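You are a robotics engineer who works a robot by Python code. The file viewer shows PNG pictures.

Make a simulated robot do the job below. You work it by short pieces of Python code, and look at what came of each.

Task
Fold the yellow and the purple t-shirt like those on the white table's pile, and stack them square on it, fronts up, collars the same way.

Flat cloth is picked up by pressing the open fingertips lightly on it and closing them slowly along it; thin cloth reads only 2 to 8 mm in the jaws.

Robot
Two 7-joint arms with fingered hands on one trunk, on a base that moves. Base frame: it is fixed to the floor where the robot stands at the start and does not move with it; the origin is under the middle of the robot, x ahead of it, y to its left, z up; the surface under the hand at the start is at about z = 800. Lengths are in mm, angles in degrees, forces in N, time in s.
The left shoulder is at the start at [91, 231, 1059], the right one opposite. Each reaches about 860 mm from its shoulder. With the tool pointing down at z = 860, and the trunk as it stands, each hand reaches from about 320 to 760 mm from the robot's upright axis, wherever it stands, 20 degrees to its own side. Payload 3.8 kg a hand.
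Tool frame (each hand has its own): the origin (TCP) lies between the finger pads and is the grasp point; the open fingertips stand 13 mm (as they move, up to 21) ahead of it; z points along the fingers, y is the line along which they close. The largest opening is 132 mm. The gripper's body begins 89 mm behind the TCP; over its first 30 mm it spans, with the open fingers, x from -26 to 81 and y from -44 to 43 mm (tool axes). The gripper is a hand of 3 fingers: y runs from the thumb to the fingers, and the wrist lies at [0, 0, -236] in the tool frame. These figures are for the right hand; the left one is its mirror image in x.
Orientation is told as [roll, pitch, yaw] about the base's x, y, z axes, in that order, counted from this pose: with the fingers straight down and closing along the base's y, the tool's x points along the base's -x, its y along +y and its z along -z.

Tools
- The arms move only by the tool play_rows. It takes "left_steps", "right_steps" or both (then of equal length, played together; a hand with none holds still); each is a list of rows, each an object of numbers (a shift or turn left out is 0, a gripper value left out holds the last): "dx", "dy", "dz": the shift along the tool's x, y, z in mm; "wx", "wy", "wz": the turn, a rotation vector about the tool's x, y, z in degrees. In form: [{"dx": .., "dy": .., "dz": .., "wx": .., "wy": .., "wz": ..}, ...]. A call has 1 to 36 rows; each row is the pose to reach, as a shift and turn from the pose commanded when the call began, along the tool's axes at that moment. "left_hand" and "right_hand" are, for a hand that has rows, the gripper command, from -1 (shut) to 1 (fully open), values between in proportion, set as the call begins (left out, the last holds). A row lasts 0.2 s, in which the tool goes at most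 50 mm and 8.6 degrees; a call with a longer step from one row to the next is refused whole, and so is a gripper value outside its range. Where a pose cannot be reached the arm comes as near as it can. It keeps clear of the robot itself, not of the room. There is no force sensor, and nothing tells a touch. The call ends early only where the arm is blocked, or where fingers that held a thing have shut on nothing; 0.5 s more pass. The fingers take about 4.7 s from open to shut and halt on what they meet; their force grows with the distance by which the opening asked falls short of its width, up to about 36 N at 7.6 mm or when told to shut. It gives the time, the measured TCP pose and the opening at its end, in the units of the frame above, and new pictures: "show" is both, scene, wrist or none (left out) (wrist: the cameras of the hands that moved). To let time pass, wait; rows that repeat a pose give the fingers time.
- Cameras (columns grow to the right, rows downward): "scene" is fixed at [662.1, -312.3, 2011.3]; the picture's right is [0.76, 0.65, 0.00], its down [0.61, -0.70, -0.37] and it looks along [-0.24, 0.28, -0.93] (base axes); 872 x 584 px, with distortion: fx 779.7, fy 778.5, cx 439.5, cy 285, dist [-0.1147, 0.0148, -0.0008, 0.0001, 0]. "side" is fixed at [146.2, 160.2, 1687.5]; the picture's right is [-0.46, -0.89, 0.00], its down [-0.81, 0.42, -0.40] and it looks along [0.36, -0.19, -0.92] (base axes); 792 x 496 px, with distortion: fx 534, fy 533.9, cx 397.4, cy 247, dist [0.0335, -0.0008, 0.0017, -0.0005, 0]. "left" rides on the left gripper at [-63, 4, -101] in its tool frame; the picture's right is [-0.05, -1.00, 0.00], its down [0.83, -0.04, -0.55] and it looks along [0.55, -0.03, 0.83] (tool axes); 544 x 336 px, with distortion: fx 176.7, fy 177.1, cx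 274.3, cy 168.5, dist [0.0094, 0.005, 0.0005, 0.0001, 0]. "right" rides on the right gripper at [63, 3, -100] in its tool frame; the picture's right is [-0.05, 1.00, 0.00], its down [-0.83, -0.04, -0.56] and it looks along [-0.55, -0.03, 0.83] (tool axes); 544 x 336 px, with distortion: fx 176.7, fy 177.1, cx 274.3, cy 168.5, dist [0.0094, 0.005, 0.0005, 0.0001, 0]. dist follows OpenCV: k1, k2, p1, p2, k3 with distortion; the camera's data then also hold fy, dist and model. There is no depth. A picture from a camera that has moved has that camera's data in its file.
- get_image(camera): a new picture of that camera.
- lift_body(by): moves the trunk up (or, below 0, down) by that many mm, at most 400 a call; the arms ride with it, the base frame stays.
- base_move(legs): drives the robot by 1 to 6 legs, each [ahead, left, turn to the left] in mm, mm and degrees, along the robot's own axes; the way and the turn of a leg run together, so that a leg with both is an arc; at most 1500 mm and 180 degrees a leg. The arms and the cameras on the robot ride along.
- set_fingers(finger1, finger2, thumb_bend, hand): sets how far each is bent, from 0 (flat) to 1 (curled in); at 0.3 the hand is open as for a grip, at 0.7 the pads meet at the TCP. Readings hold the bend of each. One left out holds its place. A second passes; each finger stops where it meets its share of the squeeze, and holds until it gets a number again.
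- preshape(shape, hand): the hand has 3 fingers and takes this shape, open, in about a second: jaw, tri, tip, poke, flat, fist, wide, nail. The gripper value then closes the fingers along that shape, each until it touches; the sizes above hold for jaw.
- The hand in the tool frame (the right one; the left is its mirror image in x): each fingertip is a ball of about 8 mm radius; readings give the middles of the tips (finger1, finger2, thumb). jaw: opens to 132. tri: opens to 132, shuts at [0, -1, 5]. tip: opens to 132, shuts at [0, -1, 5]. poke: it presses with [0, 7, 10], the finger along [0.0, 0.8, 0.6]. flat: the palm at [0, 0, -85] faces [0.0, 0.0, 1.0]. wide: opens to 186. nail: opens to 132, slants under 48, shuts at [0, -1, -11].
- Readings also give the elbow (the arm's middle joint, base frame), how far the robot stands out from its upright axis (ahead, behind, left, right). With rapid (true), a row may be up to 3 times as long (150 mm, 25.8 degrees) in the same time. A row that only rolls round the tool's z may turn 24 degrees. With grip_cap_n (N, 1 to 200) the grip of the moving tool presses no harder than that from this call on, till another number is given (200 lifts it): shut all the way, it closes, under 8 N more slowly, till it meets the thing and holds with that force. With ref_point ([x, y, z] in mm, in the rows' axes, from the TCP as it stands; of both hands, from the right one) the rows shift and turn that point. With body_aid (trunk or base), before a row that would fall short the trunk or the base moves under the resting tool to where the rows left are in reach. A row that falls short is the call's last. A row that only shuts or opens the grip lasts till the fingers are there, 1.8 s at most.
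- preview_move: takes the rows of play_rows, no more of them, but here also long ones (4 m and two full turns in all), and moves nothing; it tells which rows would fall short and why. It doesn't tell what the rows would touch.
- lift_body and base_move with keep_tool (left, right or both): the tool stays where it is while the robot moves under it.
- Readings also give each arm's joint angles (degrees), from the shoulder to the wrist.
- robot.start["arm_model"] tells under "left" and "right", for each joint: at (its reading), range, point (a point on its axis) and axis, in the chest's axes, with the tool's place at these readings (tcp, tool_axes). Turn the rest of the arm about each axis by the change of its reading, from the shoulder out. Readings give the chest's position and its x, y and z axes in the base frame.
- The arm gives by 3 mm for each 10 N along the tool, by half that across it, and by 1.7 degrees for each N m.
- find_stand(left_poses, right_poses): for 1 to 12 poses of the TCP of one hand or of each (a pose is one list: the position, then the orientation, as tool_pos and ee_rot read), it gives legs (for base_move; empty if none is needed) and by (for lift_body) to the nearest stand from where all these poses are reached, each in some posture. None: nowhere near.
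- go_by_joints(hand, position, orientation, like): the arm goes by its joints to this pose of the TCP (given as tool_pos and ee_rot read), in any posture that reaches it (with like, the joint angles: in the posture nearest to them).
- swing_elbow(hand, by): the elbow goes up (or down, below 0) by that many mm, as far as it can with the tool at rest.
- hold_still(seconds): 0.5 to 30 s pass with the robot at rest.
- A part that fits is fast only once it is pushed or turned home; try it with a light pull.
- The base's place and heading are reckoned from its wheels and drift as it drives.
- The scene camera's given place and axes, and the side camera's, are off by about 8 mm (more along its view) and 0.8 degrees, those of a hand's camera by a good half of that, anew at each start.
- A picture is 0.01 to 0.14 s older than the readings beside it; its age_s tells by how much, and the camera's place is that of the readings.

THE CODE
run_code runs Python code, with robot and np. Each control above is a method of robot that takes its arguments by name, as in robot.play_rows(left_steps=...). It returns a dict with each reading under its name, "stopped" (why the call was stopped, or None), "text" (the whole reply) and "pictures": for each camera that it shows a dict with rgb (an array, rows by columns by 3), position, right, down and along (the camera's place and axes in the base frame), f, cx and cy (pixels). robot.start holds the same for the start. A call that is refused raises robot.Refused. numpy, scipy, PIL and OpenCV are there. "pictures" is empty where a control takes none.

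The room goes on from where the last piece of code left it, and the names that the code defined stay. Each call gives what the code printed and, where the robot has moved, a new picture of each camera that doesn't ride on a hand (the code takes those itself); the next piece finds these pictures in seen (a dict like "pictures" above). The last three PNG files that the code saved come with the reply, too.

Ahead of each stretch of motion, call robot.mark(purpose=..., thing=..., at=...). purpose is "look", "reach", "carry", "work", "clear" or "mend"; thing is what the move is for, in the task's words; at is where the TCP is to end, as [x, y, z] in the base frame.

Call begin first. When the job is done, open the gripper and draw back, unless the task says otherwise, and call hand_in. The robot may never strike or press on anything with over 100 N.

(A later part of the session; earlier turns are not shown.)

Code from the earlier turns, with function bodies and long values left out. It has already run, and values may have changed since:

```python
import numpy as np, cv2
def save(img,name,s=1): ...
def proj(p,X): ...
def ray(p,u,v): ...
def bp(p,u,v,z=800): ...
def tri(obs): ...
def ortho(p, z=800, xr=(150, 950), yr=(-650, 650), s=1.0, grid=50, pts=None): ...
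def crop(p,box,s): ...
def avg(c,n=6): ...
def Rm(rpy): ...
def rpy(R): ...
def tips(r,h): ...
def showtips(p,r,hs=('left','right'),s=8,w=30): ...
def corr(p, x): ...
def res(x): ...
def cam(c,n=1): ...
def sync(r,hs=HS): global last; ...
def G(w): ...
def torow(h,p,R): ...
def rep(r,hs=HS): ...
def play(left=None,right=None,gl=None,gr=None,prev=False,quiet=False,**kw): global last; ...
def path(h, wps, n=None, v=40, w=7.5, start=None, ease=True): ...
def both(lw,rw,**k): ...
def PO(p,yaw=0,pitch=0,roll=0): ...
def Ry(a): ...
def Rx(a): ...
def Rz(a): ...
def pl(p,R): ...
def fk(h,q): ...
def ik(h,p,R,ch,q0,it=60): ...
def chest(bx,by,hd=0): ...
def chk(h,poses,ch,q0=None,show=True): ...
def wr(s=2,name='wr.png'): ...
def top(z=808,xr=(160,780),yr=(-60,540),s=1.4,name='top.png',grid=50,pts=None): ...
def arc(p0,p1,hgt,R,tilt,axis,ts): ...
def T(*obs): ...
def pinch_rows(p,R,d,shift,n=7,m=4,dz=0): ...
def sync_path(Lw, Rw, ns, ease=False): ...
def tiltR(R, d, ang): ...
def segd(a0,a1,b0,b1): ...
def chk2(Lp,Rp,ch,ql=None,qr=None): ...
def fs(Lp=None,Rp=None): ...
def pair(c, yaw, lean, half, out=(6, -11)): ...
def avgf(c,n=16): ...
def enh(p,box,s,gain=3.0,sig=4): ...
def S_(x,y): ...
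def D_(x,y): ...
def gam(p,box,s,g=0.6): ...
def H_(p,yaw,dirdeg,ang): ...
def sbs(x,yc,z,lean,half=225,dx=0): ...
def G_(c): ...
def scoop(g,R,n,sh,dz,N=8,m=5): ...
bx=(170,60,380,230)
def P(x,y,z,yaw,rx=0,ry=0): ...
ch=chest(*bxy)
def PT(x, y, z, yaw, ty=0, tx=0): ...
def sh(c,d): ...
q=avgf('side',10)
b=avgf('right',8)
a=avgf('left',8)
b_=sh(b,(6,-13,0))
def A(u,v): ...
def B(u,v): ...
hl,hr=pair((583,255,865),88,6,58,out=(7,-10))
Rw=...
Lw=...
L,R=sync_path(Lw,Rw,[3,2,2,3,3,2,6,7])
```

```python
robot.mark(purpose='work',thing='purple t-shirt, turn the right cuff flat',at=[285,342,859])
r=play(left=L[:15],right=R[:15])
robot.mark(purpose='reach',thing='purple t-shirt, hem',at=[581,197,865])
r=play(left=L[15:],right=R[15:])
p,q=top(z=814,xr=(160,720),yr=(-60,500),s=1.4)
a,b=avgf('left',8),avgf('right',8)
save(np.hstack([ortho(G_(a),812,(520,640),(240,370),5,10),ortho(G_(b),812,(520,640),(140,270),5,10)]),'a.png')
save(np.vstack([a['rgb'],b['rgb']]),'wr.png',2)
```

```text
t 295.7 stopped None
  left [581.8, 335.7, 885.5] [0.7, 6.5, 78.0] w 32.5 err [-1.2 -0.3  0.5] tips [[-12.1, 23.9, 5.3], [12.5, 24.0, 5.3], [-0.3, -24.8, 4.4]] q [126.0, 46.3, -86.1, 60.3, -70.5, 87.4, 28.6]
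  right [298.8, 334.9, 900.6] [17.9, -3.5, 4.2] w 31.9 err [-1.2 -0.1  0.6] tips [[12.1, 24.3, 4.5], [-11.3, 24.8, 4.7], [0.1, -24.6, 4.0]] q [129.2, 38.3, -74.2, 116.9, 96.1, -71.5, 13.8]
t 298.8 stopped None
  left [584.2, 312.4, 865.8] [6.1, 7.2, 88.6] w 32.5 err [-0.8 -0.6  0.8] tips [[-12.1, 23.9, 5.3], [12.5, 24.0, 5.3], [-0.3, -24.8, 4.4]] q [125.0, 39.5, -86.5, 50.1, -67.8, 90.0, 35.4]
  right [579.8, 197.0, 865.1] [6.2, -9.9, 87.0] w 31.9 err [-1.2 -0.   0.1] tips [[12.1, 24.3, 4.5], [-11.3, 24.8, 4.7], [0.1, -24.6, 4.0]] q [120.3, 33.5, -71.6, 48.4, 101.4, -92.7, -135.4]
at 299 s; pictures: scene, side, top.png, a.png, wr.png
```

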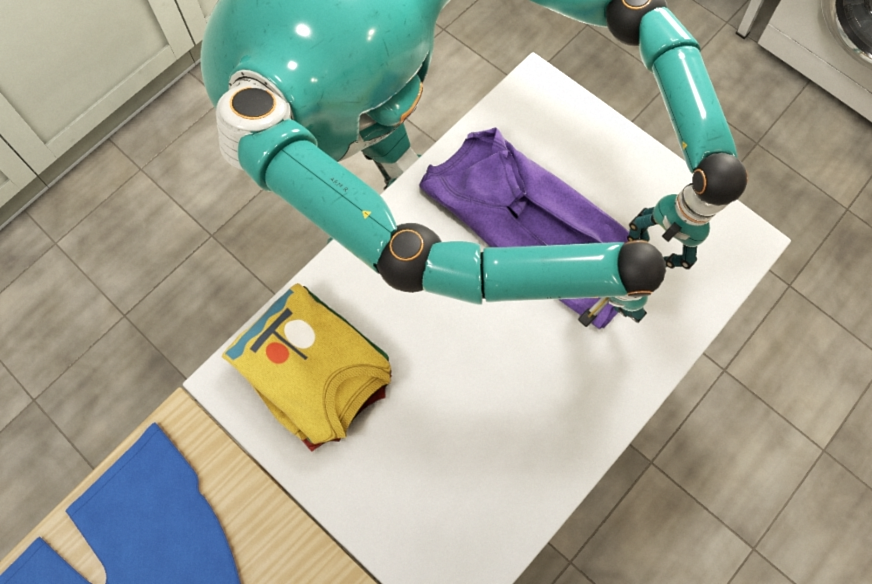

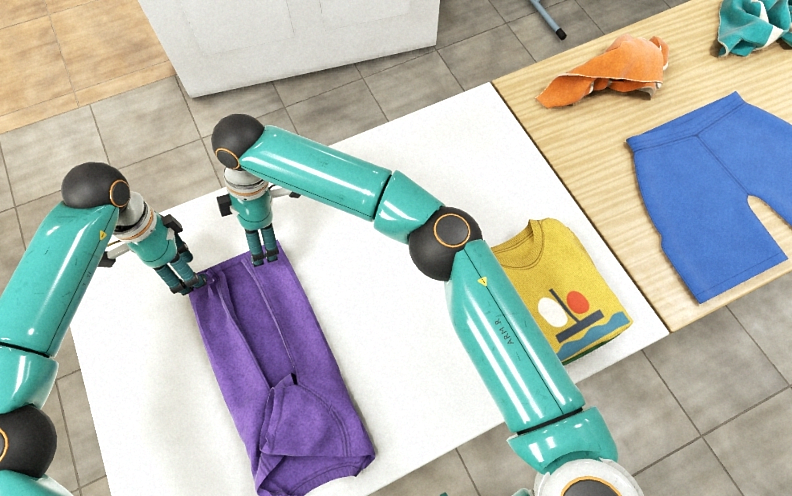

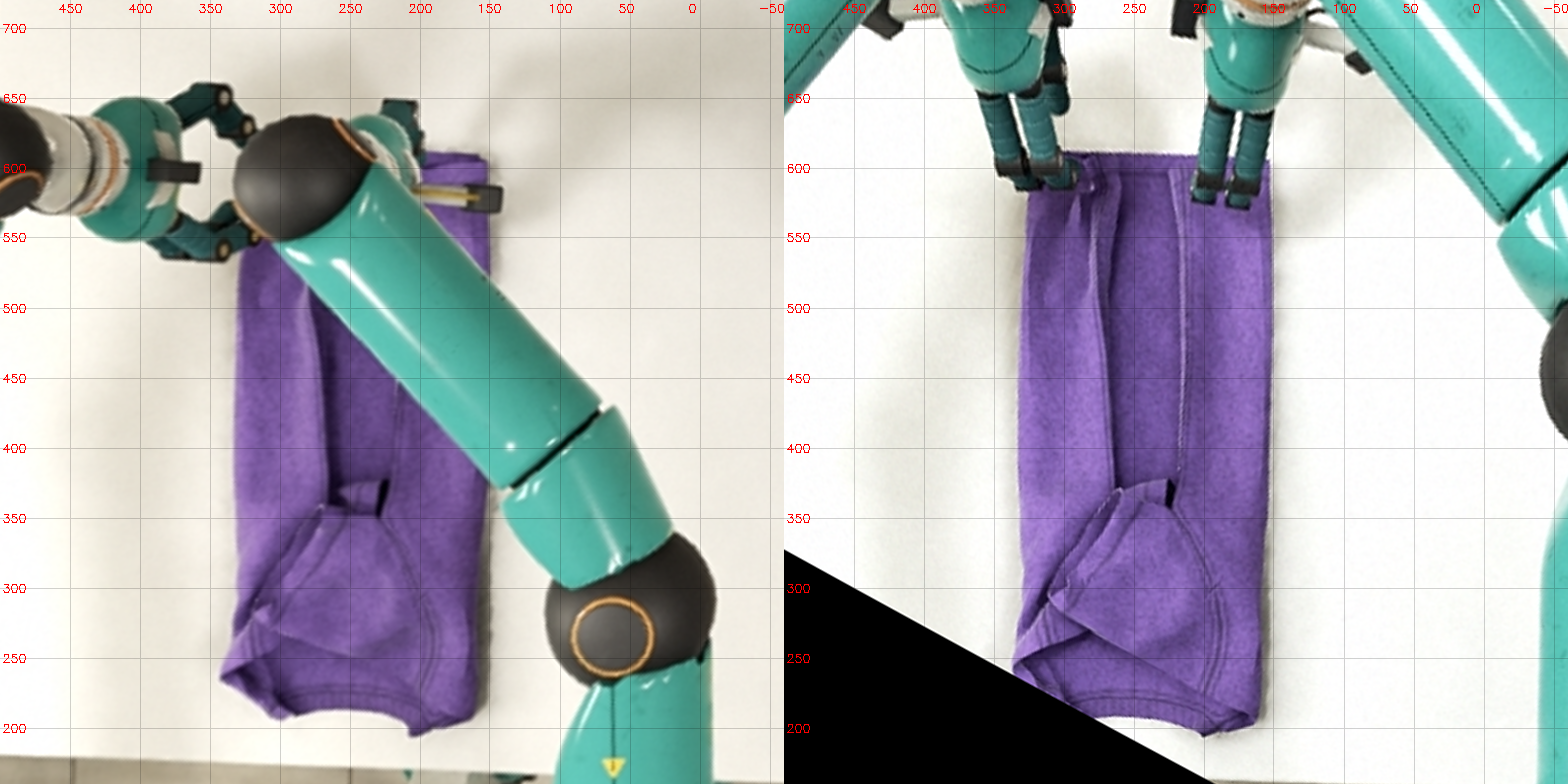

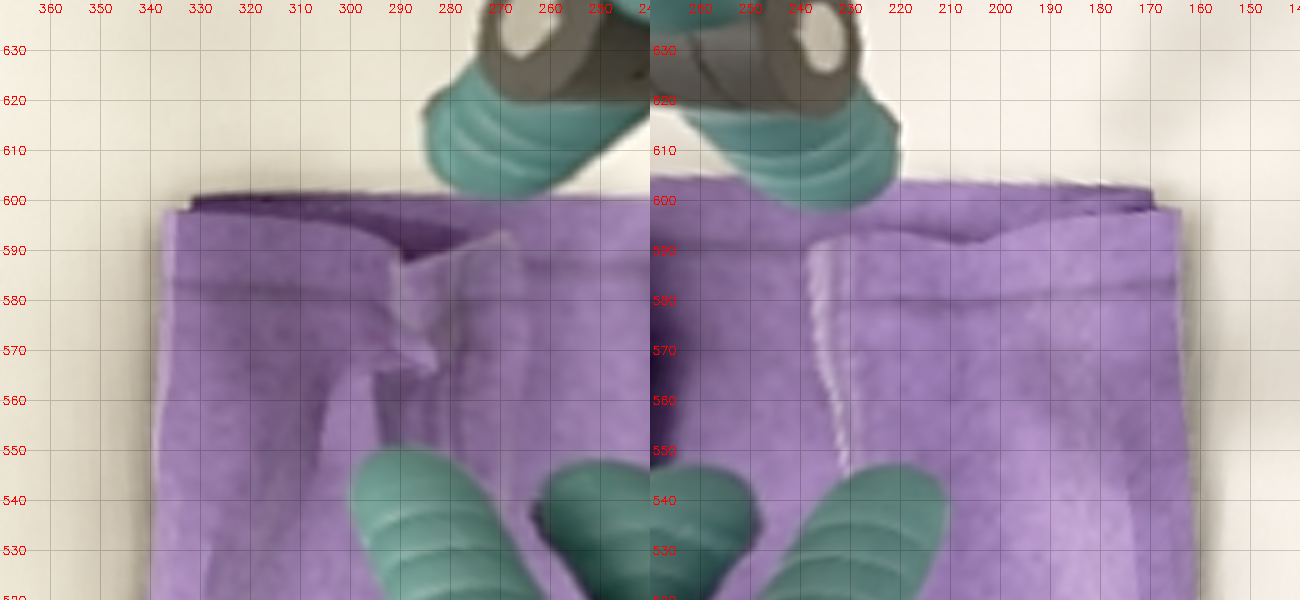

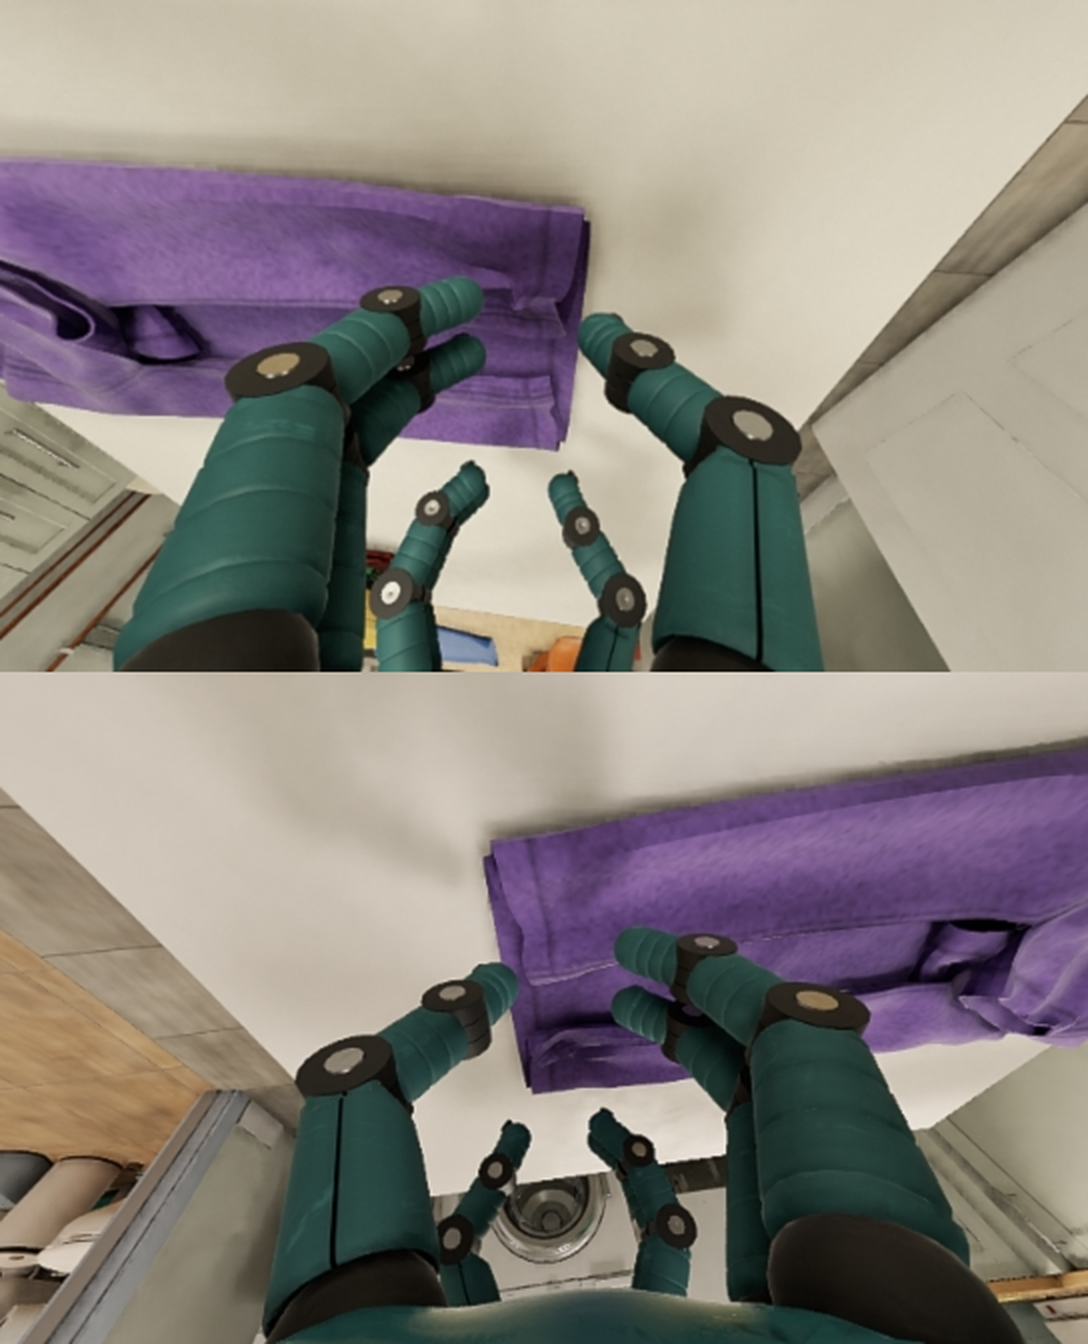

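```python
hl,hr=pair((588,251.5,820),88.5,9,58,out=(7,-10))
gl_=np.array([587,309.5,819.5]); gr_=np.array([589,193.5,820.])
L,R=both([(gl_,hl[1])],[(gr_,hr[1])],v=15)
robot.mark(purpose='reach',thing='purple t-shirt, hem',at=list(gl_))
r=play(left=L,right=R)
a1,b1=cam('left'),cam('right')
r=play(left=pinch_rows(gl_,hl[1],(-1,0,0),12,n=8,m=5,dz=-2),right=pinch_rows(gr_,hr[1],(-1,0,0),12,n=8,m=5,dz=-2),gl=0,gr=0)
a2,b2=cam('left'),cam('right')
save(np.vstack([np.hstack([gam(a1,bx,3.5),gam(b1,bx,3.5)]),np.hstack([gam(a2,bx,3.5),gam(b2,bx,3.5)])]),'a.png')
```

```text
t 299.9 stopped None
  left [586.0, 309.1, 820.2] [9.0, 6.9, 89.3] w 32.5 err [-1.  -0.4  0.7] tips [[-12.1, 23.9, 5.3], [12.5, 24.0, 5.3], [-0.3, -24.8, 4.4]] q [121.1, 34.7, -87.1, 43.0, -67.9, 89.6, 32.3]
  right [588.1, 193.9, 820.4] [9.2, -10.0, 86.8] w 31.9 err [-0.9  0.4  0.4] tips [[12.1, 24.3, 4.5], [-11.3, 24.8, 4.7], [0.1, -24.6, 4.0]] q [117.3, 28.1, -71.5, 37.1, 100.6, -92.7, -142.7]
t 302.1 stopped None
  left [573.9, 309.3, 820.5] [8.9, 6.8, 89.4] w 0.0 err [-1.1 -0.2  3. ] tips [[-11.3, 8.2, 6.1], [11.8, 6.5, 6.5], [0.2, -8.6, 5.2]] q [120.9, 37.7, -87.1, 49.9, -68.0, 88.2, 35.9]
  right [575.5, 193.6, 820.4] [9.1, -10.0, 86.8] w 0.0 err [-1.5  0.1  2.4] tips [[13.3, 7.6, 6.7], [-11.6, 6.6, 6.2], [0.7, -4.0, 4.6]] q [116.7, 31.8, -73.4, 45.5, 102.5, -90.9, -138.3]
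at 302 s; pictures: scene, side, a.png
```

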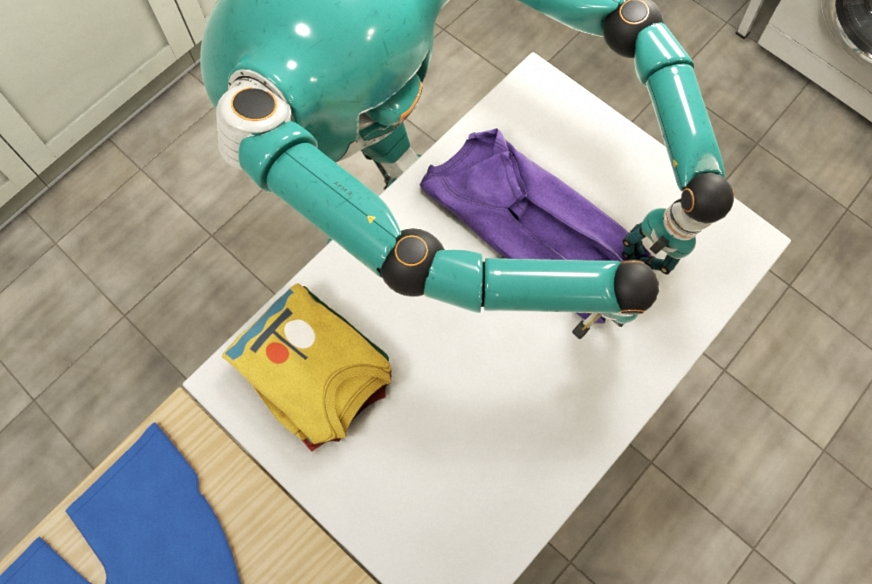

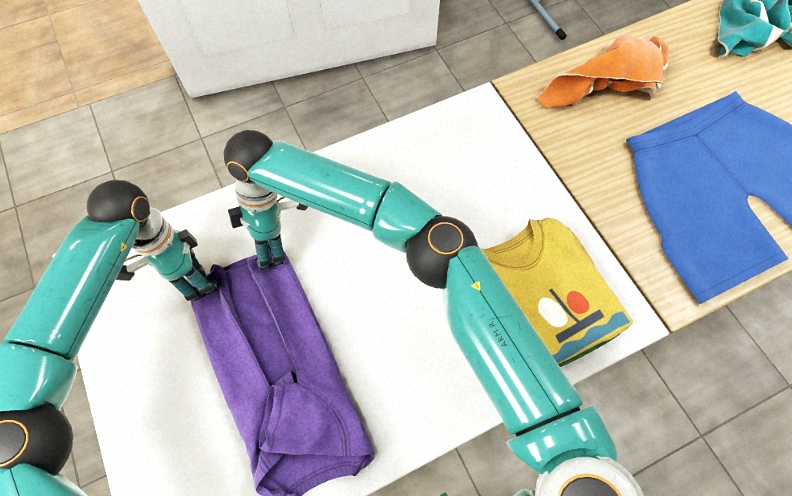

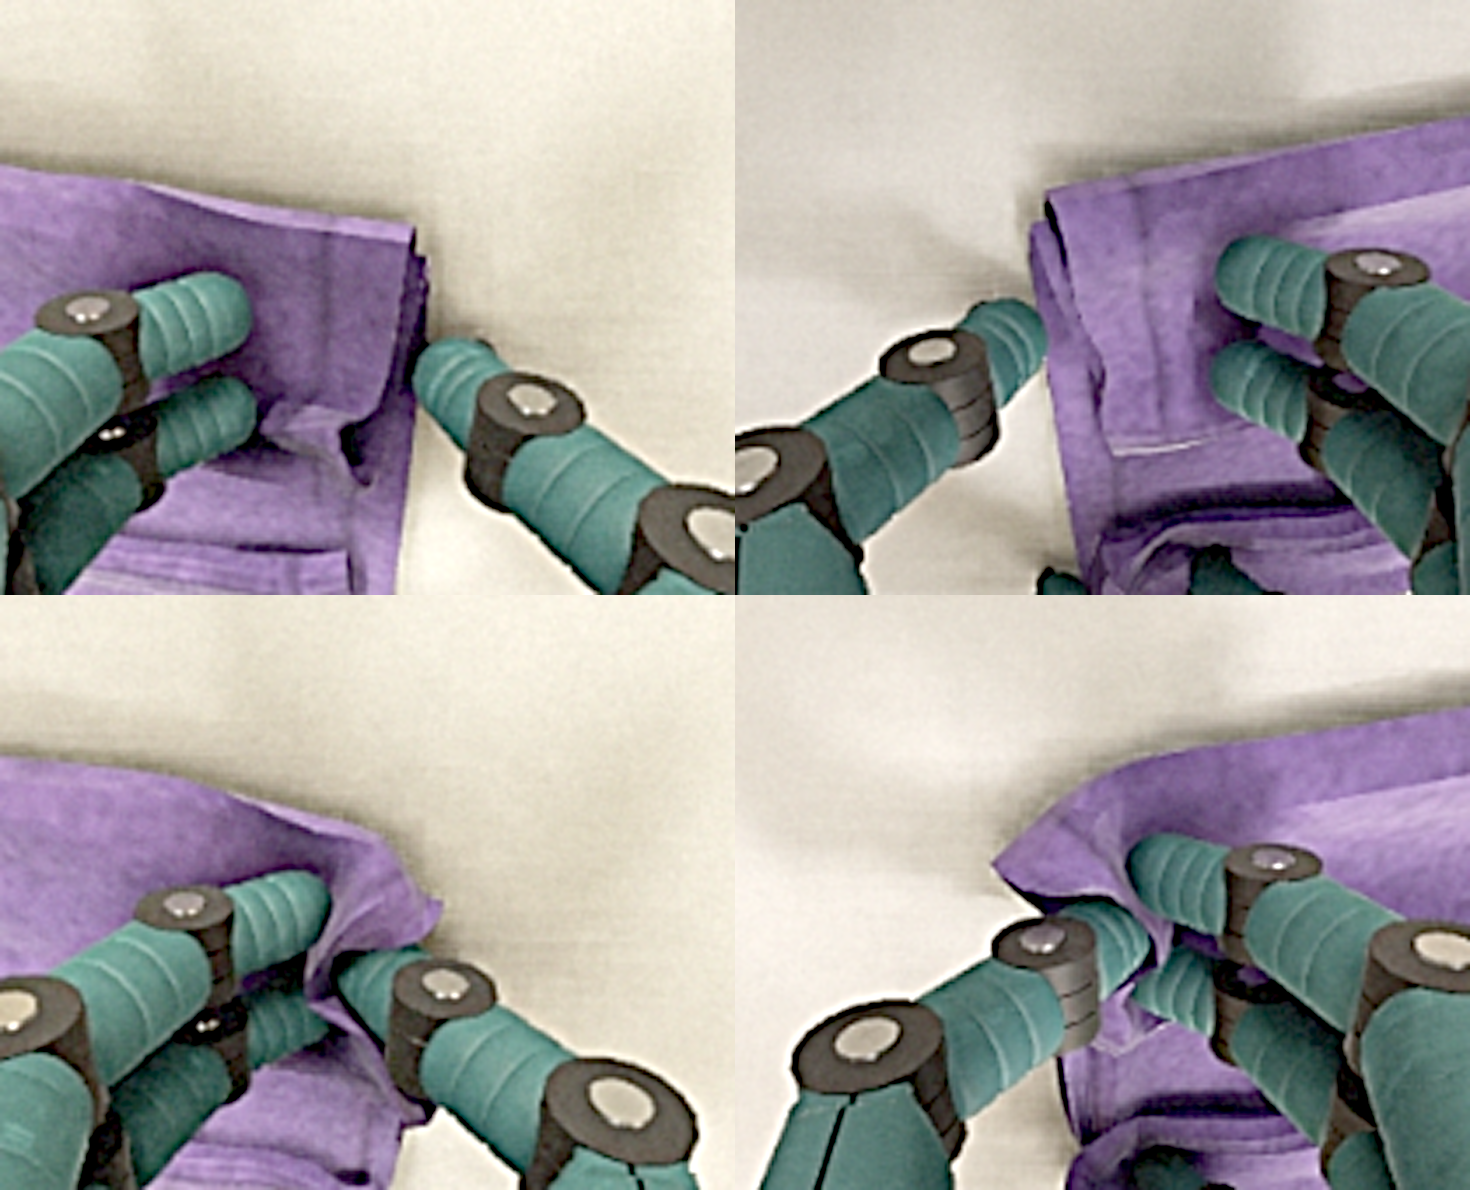

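```python
W=[pair((537,252,866),88.5,7,58,(7,-10)),pair((470,254,924),88.5,3,58,(7,-10)),pair((405,256,960),88.5,-2,58,(7,-10)),pair((335,258,912),88.5,-4,58,(7,-10)),pair((278,259.5,866),88.5,-3,58,(7,-10))]
We=[pair((255,259.5,848),88.5,0,58,(7,-10))]
chk2([w[0] for w in W+We],[w[1] for w in W+We],ch)
L,R=sync_path([w[0] for w in W+We],[w[1] for w in W+We],[3,3,3,3,4,2])
r=play(left=L,right=R,prev=True)
if 'every row' in r['text']:
    robot.mark(purpose='work',thing='purple t-shirt, fold the hem up',at=[258,317,848])
    r=play(left=L[:-2],right=R[:-2])
    p,q=top(z=818,xr=(160,560),yr=(50,450),s=1.9)
    a,b=wr()
```

```text
[539. 310. 866.] [535. 194. 866.] e 0 0 d 143 [125.  47. -86.  69. -67.  87.  47.] [ 118.   41.  -72.   67.  104.  -91. -126.]
   [472. 312. 924.] [468. 196. 924.] e 0 0 d 143 [131.  58. -84.  92. -67.  86.  60.] [ 122.   50.  -69.   90.  105.  -91. -110.]
   [407. 314. 960.] [403. 198. 960.] e 0 0 d 143 [136.  66. -82. 110. -66.  84.  72.] [126.  56. -66. 107. 106. -90. -97.]
   [337. 316. 912.] [333. 200. 912.] e 0 0 d 143 [135.  70. -83. 129. -73.  76.  87.] [123.  57. -68. 126. 101. -84. -82.]
   [280. 317. 866.] [276. 202. 866.] e 0 0 d 143 [132.  69. -86. 142. -80.  71.  99.] [121.  55. -71. 137.  95. -80. -69.]
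   [257. 317. 848.] [253. 202. 848.] e 2 0 d 143 [ 85.  45. -34. 142. -88. 113. 106.] [119.  54. -72. 139.  94. -78. -66.]
every row is in reach
left fingertips at the last pose, as now bent (base frame): [[250.0, 328.0, 841.0], [249.0, 305.0, 844.0], [262.0, 316.0, 844.0]]
right fingertips at the last pose, as now bent (base frame): [[246.0, 191.0, 840.0], [247.0, 215.0, 844.0], [257.0, 202.0, 843.0]]
t 306.2 stopped None
  left [278.2, 317.3, 866.5] [-3.1, 7.1, 87.8] w 0.0 err [-1.3 -0.2  0.5] tips [[-12.1, 6.6, 5.3], [11.4, 5.9, 4.5], [-0.4, -4.4, 3.7]] q [132.7, 68.9, -86.8, 141.7, -79.8, 70.4, 98.3]
  right [275.7, 201.5, 865.7] [-3.0, -9.9, 88.9] w 0.0 err [-0.8 -0.  -0.3] tips [[13.3, 7.6, 6.7], [-11.6, 6.6, 6.2], [0.0, -4.0, 4.1]] q [119.4, 54.4, -70.0, 136.7, 94.4, -80.9, -68.9]
at 306 s; pictures: scene, side, top.png, wr.png
```

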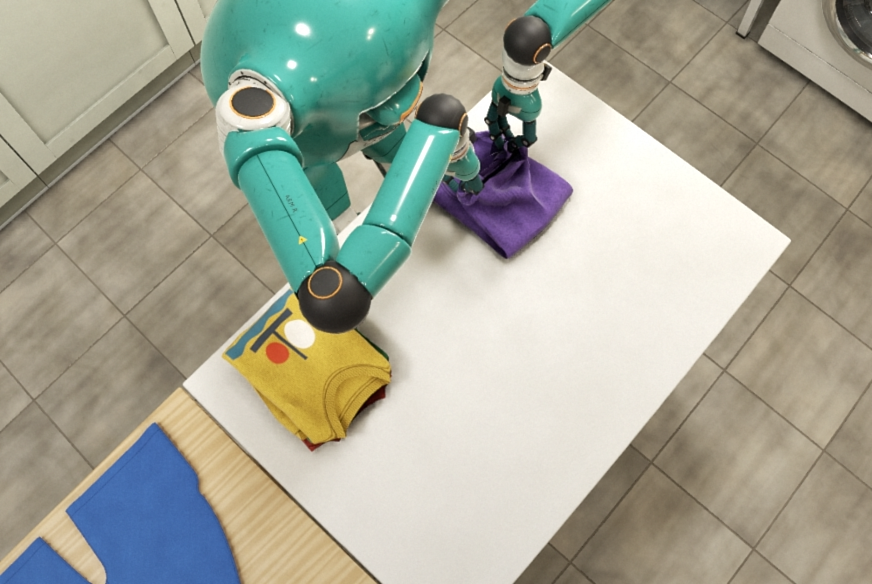

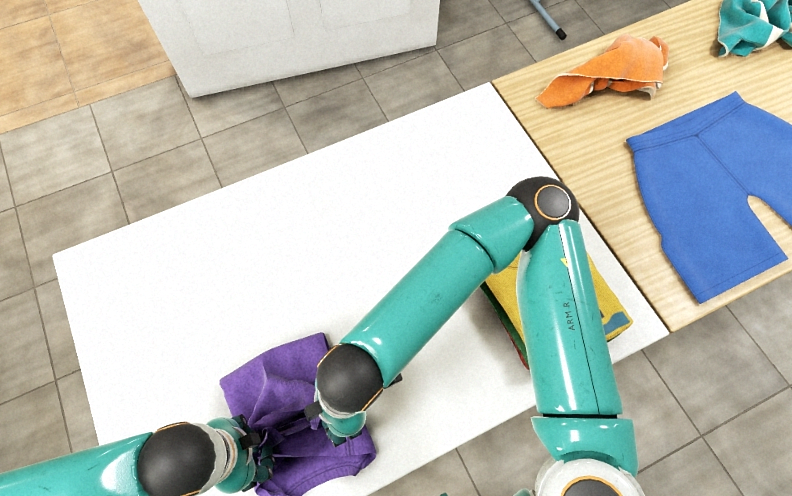

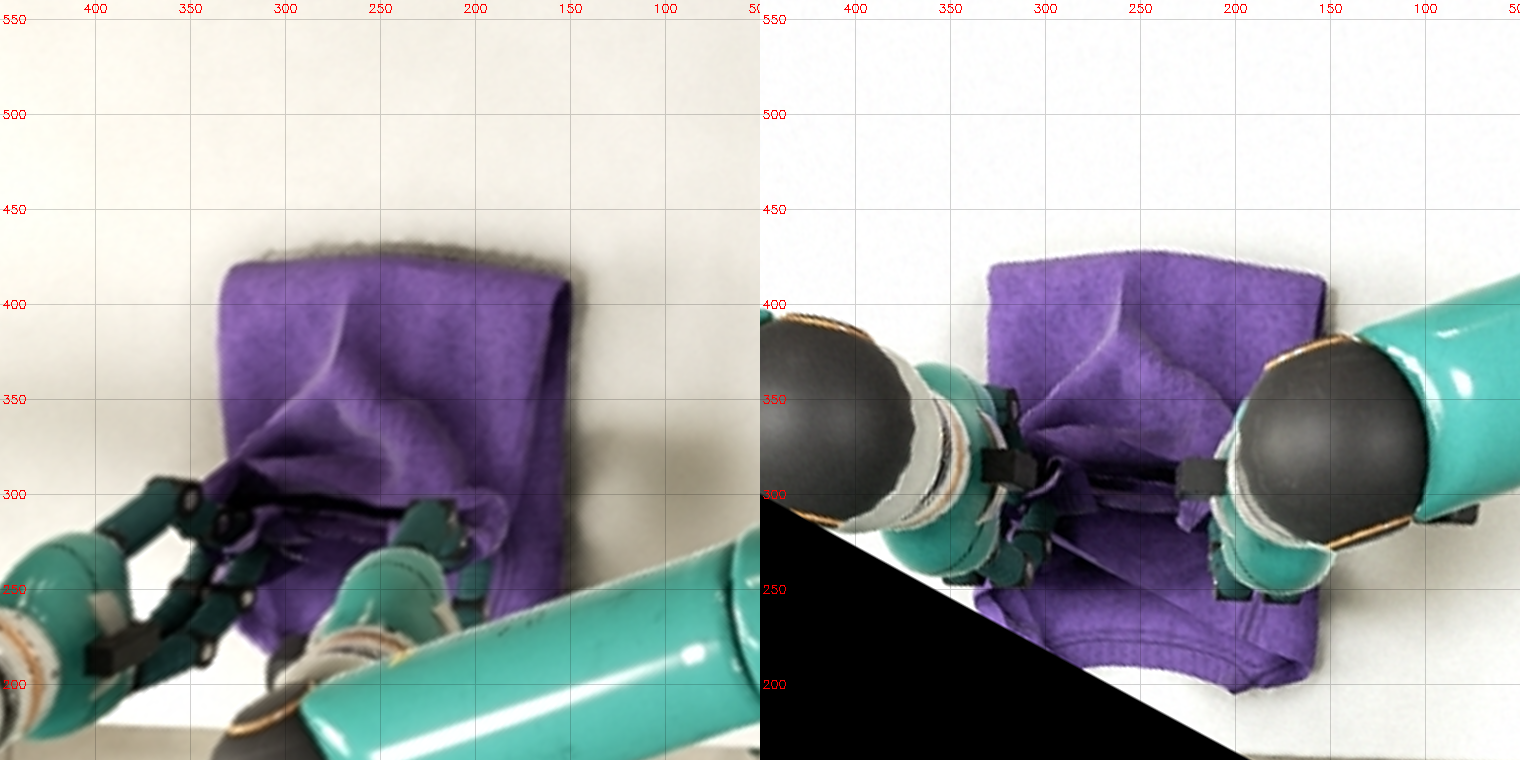

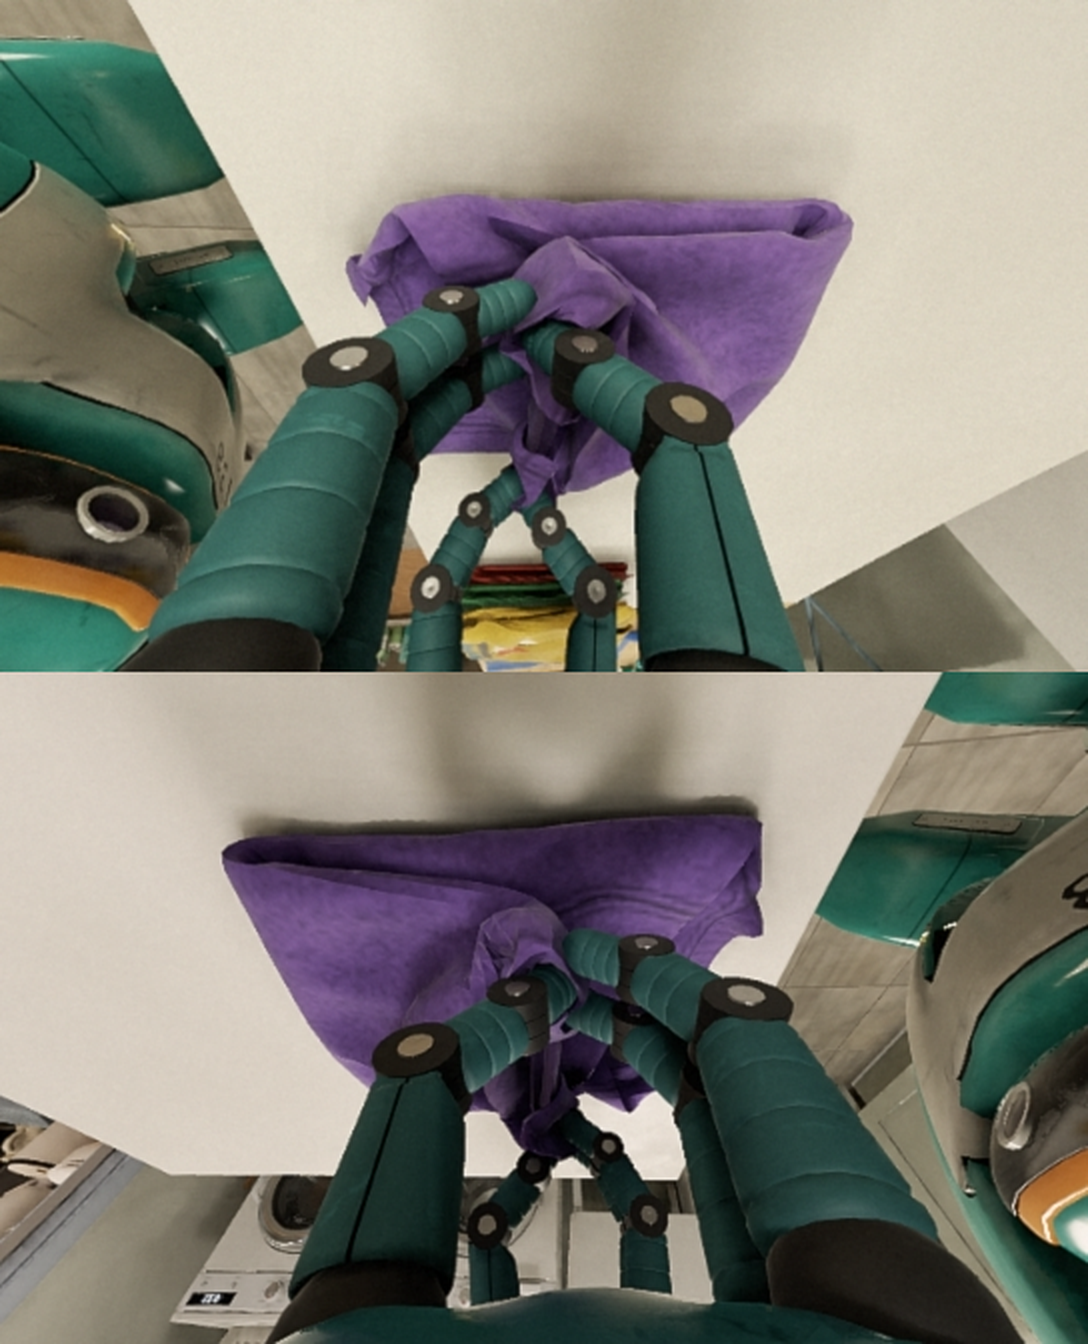

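```python
We=[pair((254,258.5,850),88.5,3,58,(7,-10))]
L,R=sync_path([w[0] for w in We],[w[1] for w in We],[3])
r=play(left=L,right=R)
W=[pair((248,258.5,854),88.5,9,58,(7,-10)),pair((228,259,858),88.5,16,58,(7,-10)),pair((202,259,858),88.5,20,58,(7,-10)),pair((204,259,905),88.5,20,58,(7,-10))]
chk2([w[0] for w in W],[w[1] for w in W],ch)
L,R=sync_path([w[0] for w in W],[w[1] for w in W],[5,2,3,3])
r=play(left=L,right=R,prev=True)
if 'every row' in r['text']:
    robot.mark(purpose='clear',thing='purple t-shirt, hem fold',at=[205,317,905])
    r=play(left=L,right=R,gl=32,gr=32)
p,q=top(z=822,xr=(160,560),yr=(50,450),s=1.9)
a,b=wr()
```

```text
t 307.4 stopped None
  left [254.8, 316.6, 850.4] [3.0, 6.8, 89.0] w 0.0 err [-0.7  0.1  0.4] tips [[-12.1, 6.6, 5.3], [11.4, 5.9, 4.5], [-0.4, -4.4, 3.7]] q [130.1, 67.5, -87.4, 141.8, -77.1, 69.2, 98.8]
  right [251.5, 200.3, 850.4] [3.0, -9.9, 87.8] w 0.0 err [-1.  -0.2  0.4] tips [[13.3, 7.6, 6.7], [-11.6, 6.6, 6.2], [0.0, -4.0, 4.1]] q [117.4, 54.2, -71.4, 137.4, 96.8, -78.2, -68.4]
   [250. 316. 854.] [246. 201. 854.] e 0 0 d 143 [129.  68. -87. 138. -70.  70.  94.] [116.  55. -70. 134. 103. -78. -73.]
   [230. 317. 858.] [226. 201. 858.] e 0 0 d 143 [128.  67. -86. 137. -63.  71.  91.] [115.  55. -69. 133. 110. -77. -74.]
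   [204. 317. 858.] [200. 201. 858.] e 0 0 d 143 [127.  67. -86. 139. -60.  69.  92.] [114.  54. -69. 135. 112. -76. -72.]
   [206. 317. 905.] [202. 201. 905.] e 0 0 d 143 [132.  69. -82. 137. -51.  74.  91.] [119.  55. -64. 133. 120. -79. -73.]
every row is in reach
left fingertips at the last pose, as now bent (base frame): [[197.0, 328.0, 901.0], [198.0, 304.0, 904.0], [208.0, 316.0, 900.0]]
right fingertips at the last pose, as now bent (base frame): [[192.0, 190.0, 900.0], [195.0, 214.0, 904.0], [204.0, 202.0, 900.0]]
t 310.7 stopped None
  left [204.8, 316.7, 905.5] [20.3, 6.6, 91.0] w 33.1 err [-0.7 -0.3  0.5] tips [[-12.3, 23.8, 4.5], [12.1, 24.0, 4.7], [0.0, -25.0, 4.0]] q [132.4, 69.2, -81.9, 136.7, -51.2, 73.9, 90.2]
  right [201.4, 201.1, 905.2] [20.0, -9.5, 85.0] w 33.1 err [-1.1  0.1  0.2] tips [[12.0, 24.6, 5.2], [-11.6, 23.1, 5.7], [0.4, -24.8, 4.4]] q [118.1, 55.2, -63.6, 133.2, 119.7, -78.9, -71.8]
at 311 s; pictures: scene, side, top.png, wr.png
```

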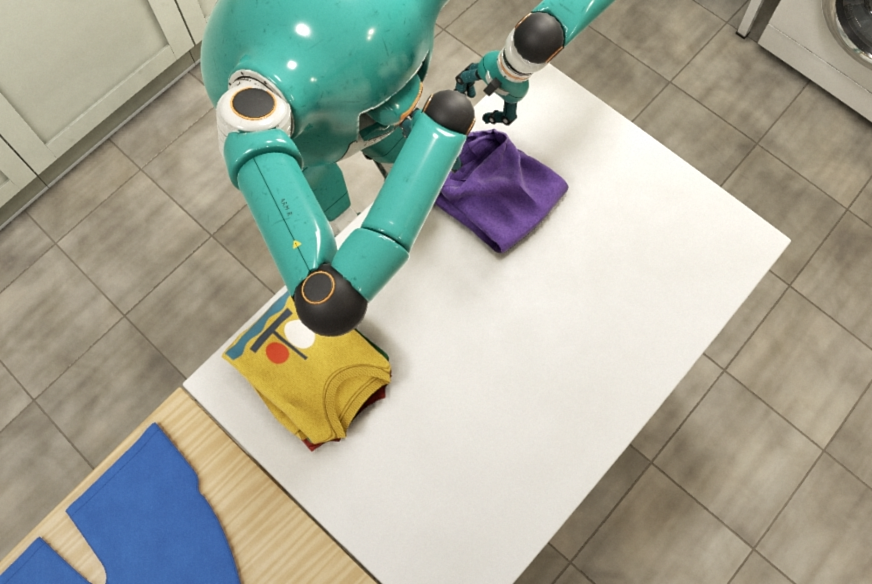

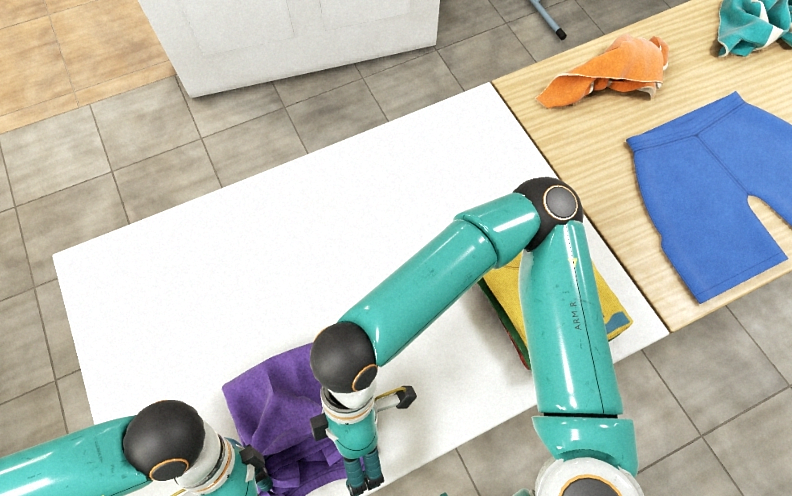

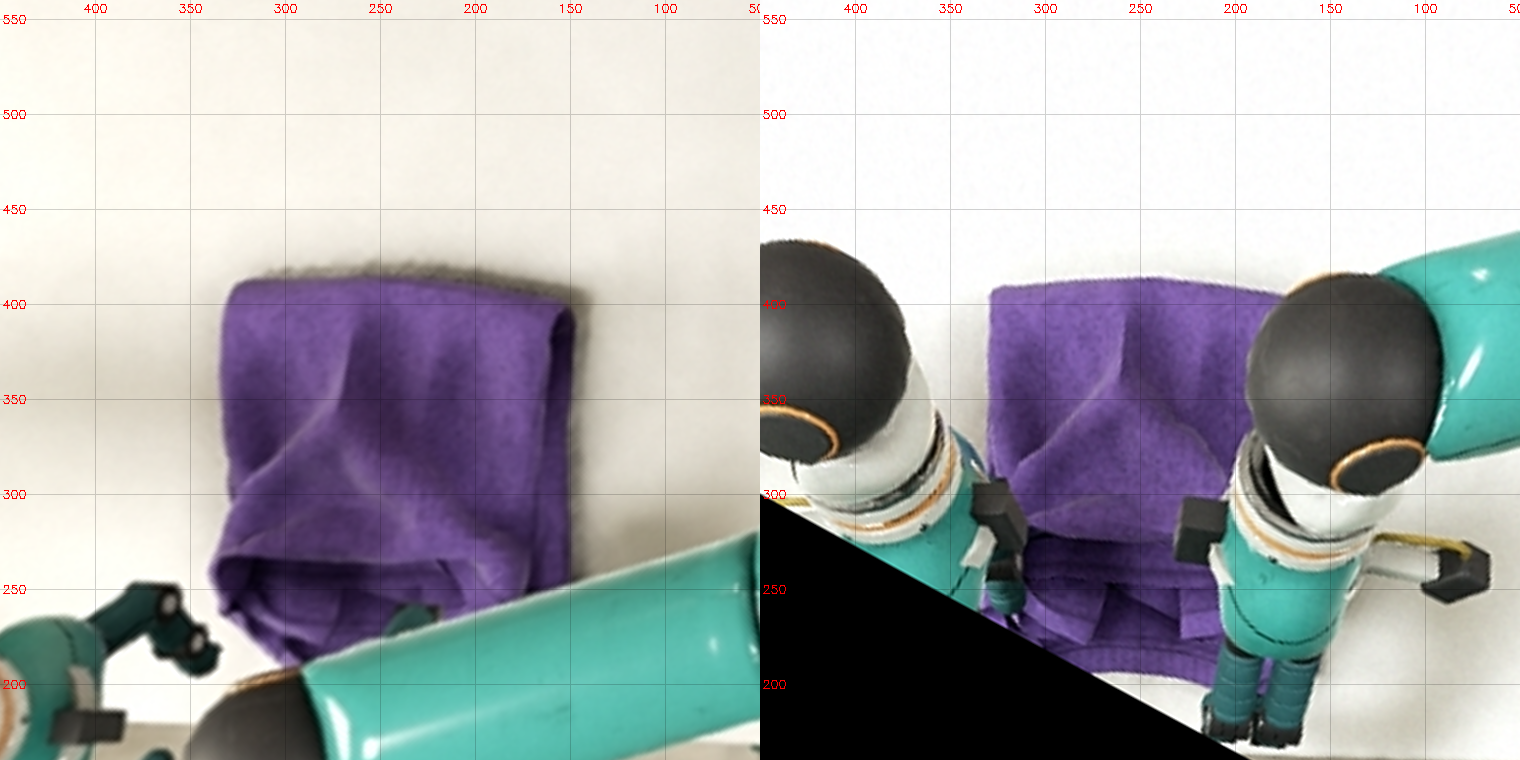

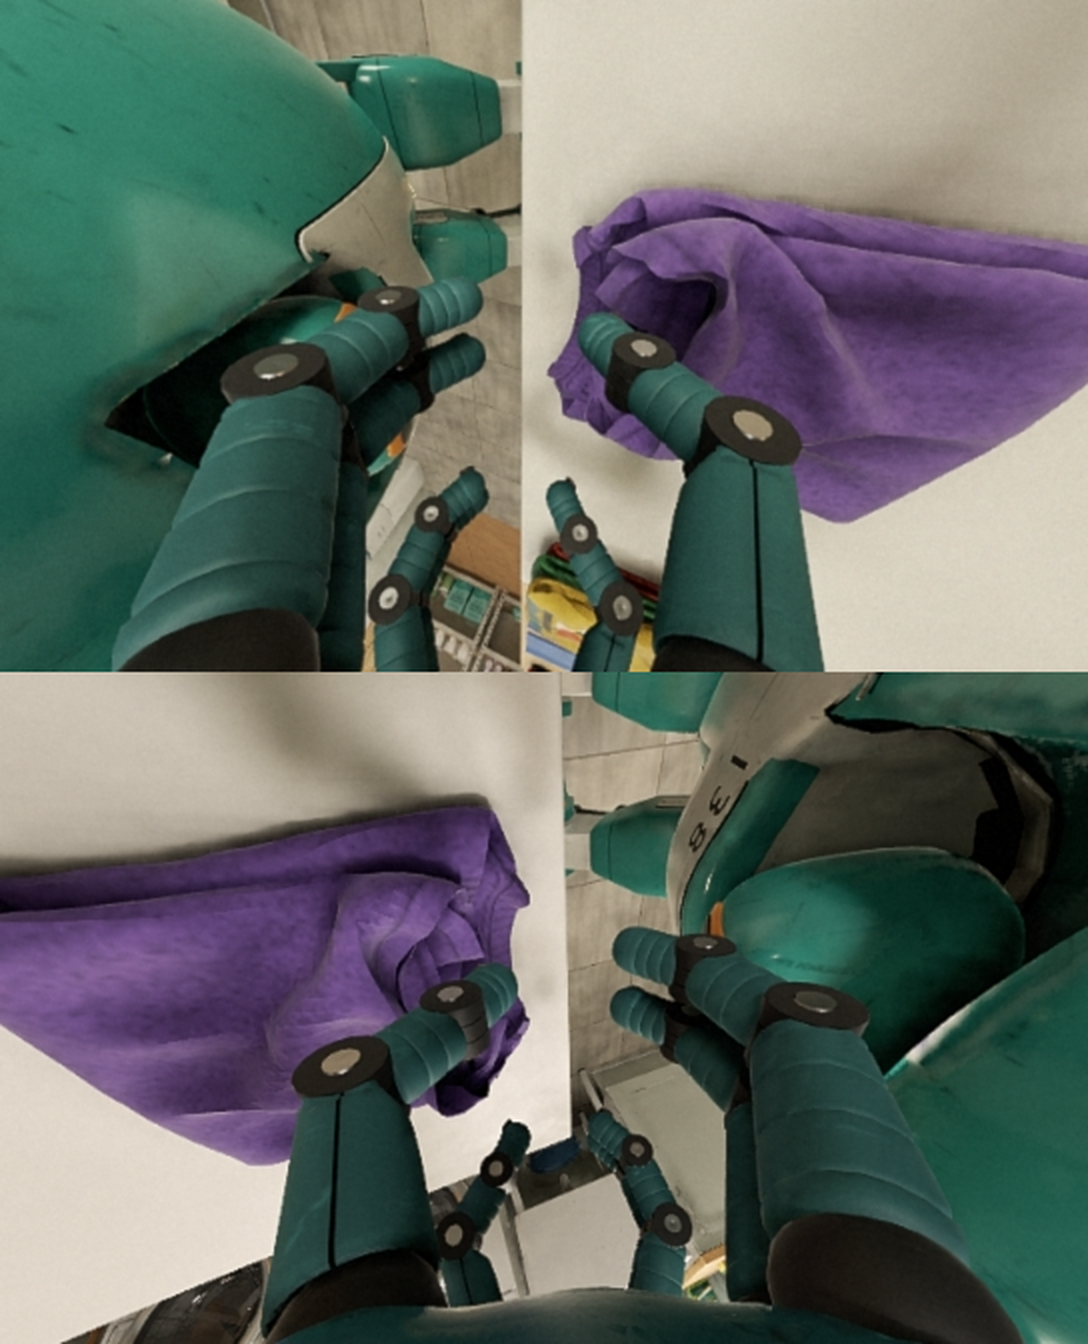

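```python
W=[pair((290,257,912),88.5,16,58,(7,-10)),pair((388,255,878),88,12,58,(7,-10))]
L,R=both([w[0] for w in W],[w[1] for w in W],v=36)
robot.mark(purpose='reach',thing='purple t-shirt, folded edge',at=[392,313,821])
r=play(left=L,right=R,gl=36,gr=36)
p,q=top(z=822,xr=(160,560),yr=(50,450),s=1.9)
a,b=avgf('left',8),avgf('right',8)
save(np.hstack([ortho(G_(a),816,(320,440),(240,370),5,10),ortho(G_(b),816,(320,440),(140,270),5,10)]),'a.png')
save(np.vstack([a['rgb'],b['rgb']]),'wr.png',2)
```

```text
t 312.7 stopped None
  left [389.3, 312.9, 878.0] [12.2, 6.9, 89.5] w 36.5 err [-0.7 -0.1  0. ] tips [[-13.1, 26.5, 4.6], [12.0, 26.3, 5.2], [0.0, -27.3, 4.5]] q [127.2, 61.4, -85.8, 105.3, -62.3, 82.0, 67.5]
  right [384.8, 196.7, 878.1] [12.2, -9.9, 85.8] w 36.8 err [-1.2 -0.3  0.1] tips [[12.1, 26.3, 4.9], [-11.9, 25.8, 4.5], [-0.1, -27.9, 4.2]] q [114.7, 52.9, -67.2, 103.7, 109.1, -88.2, -99.4]
at 313 s; pictures: scene, side, top.png, a.png, wr.png
```

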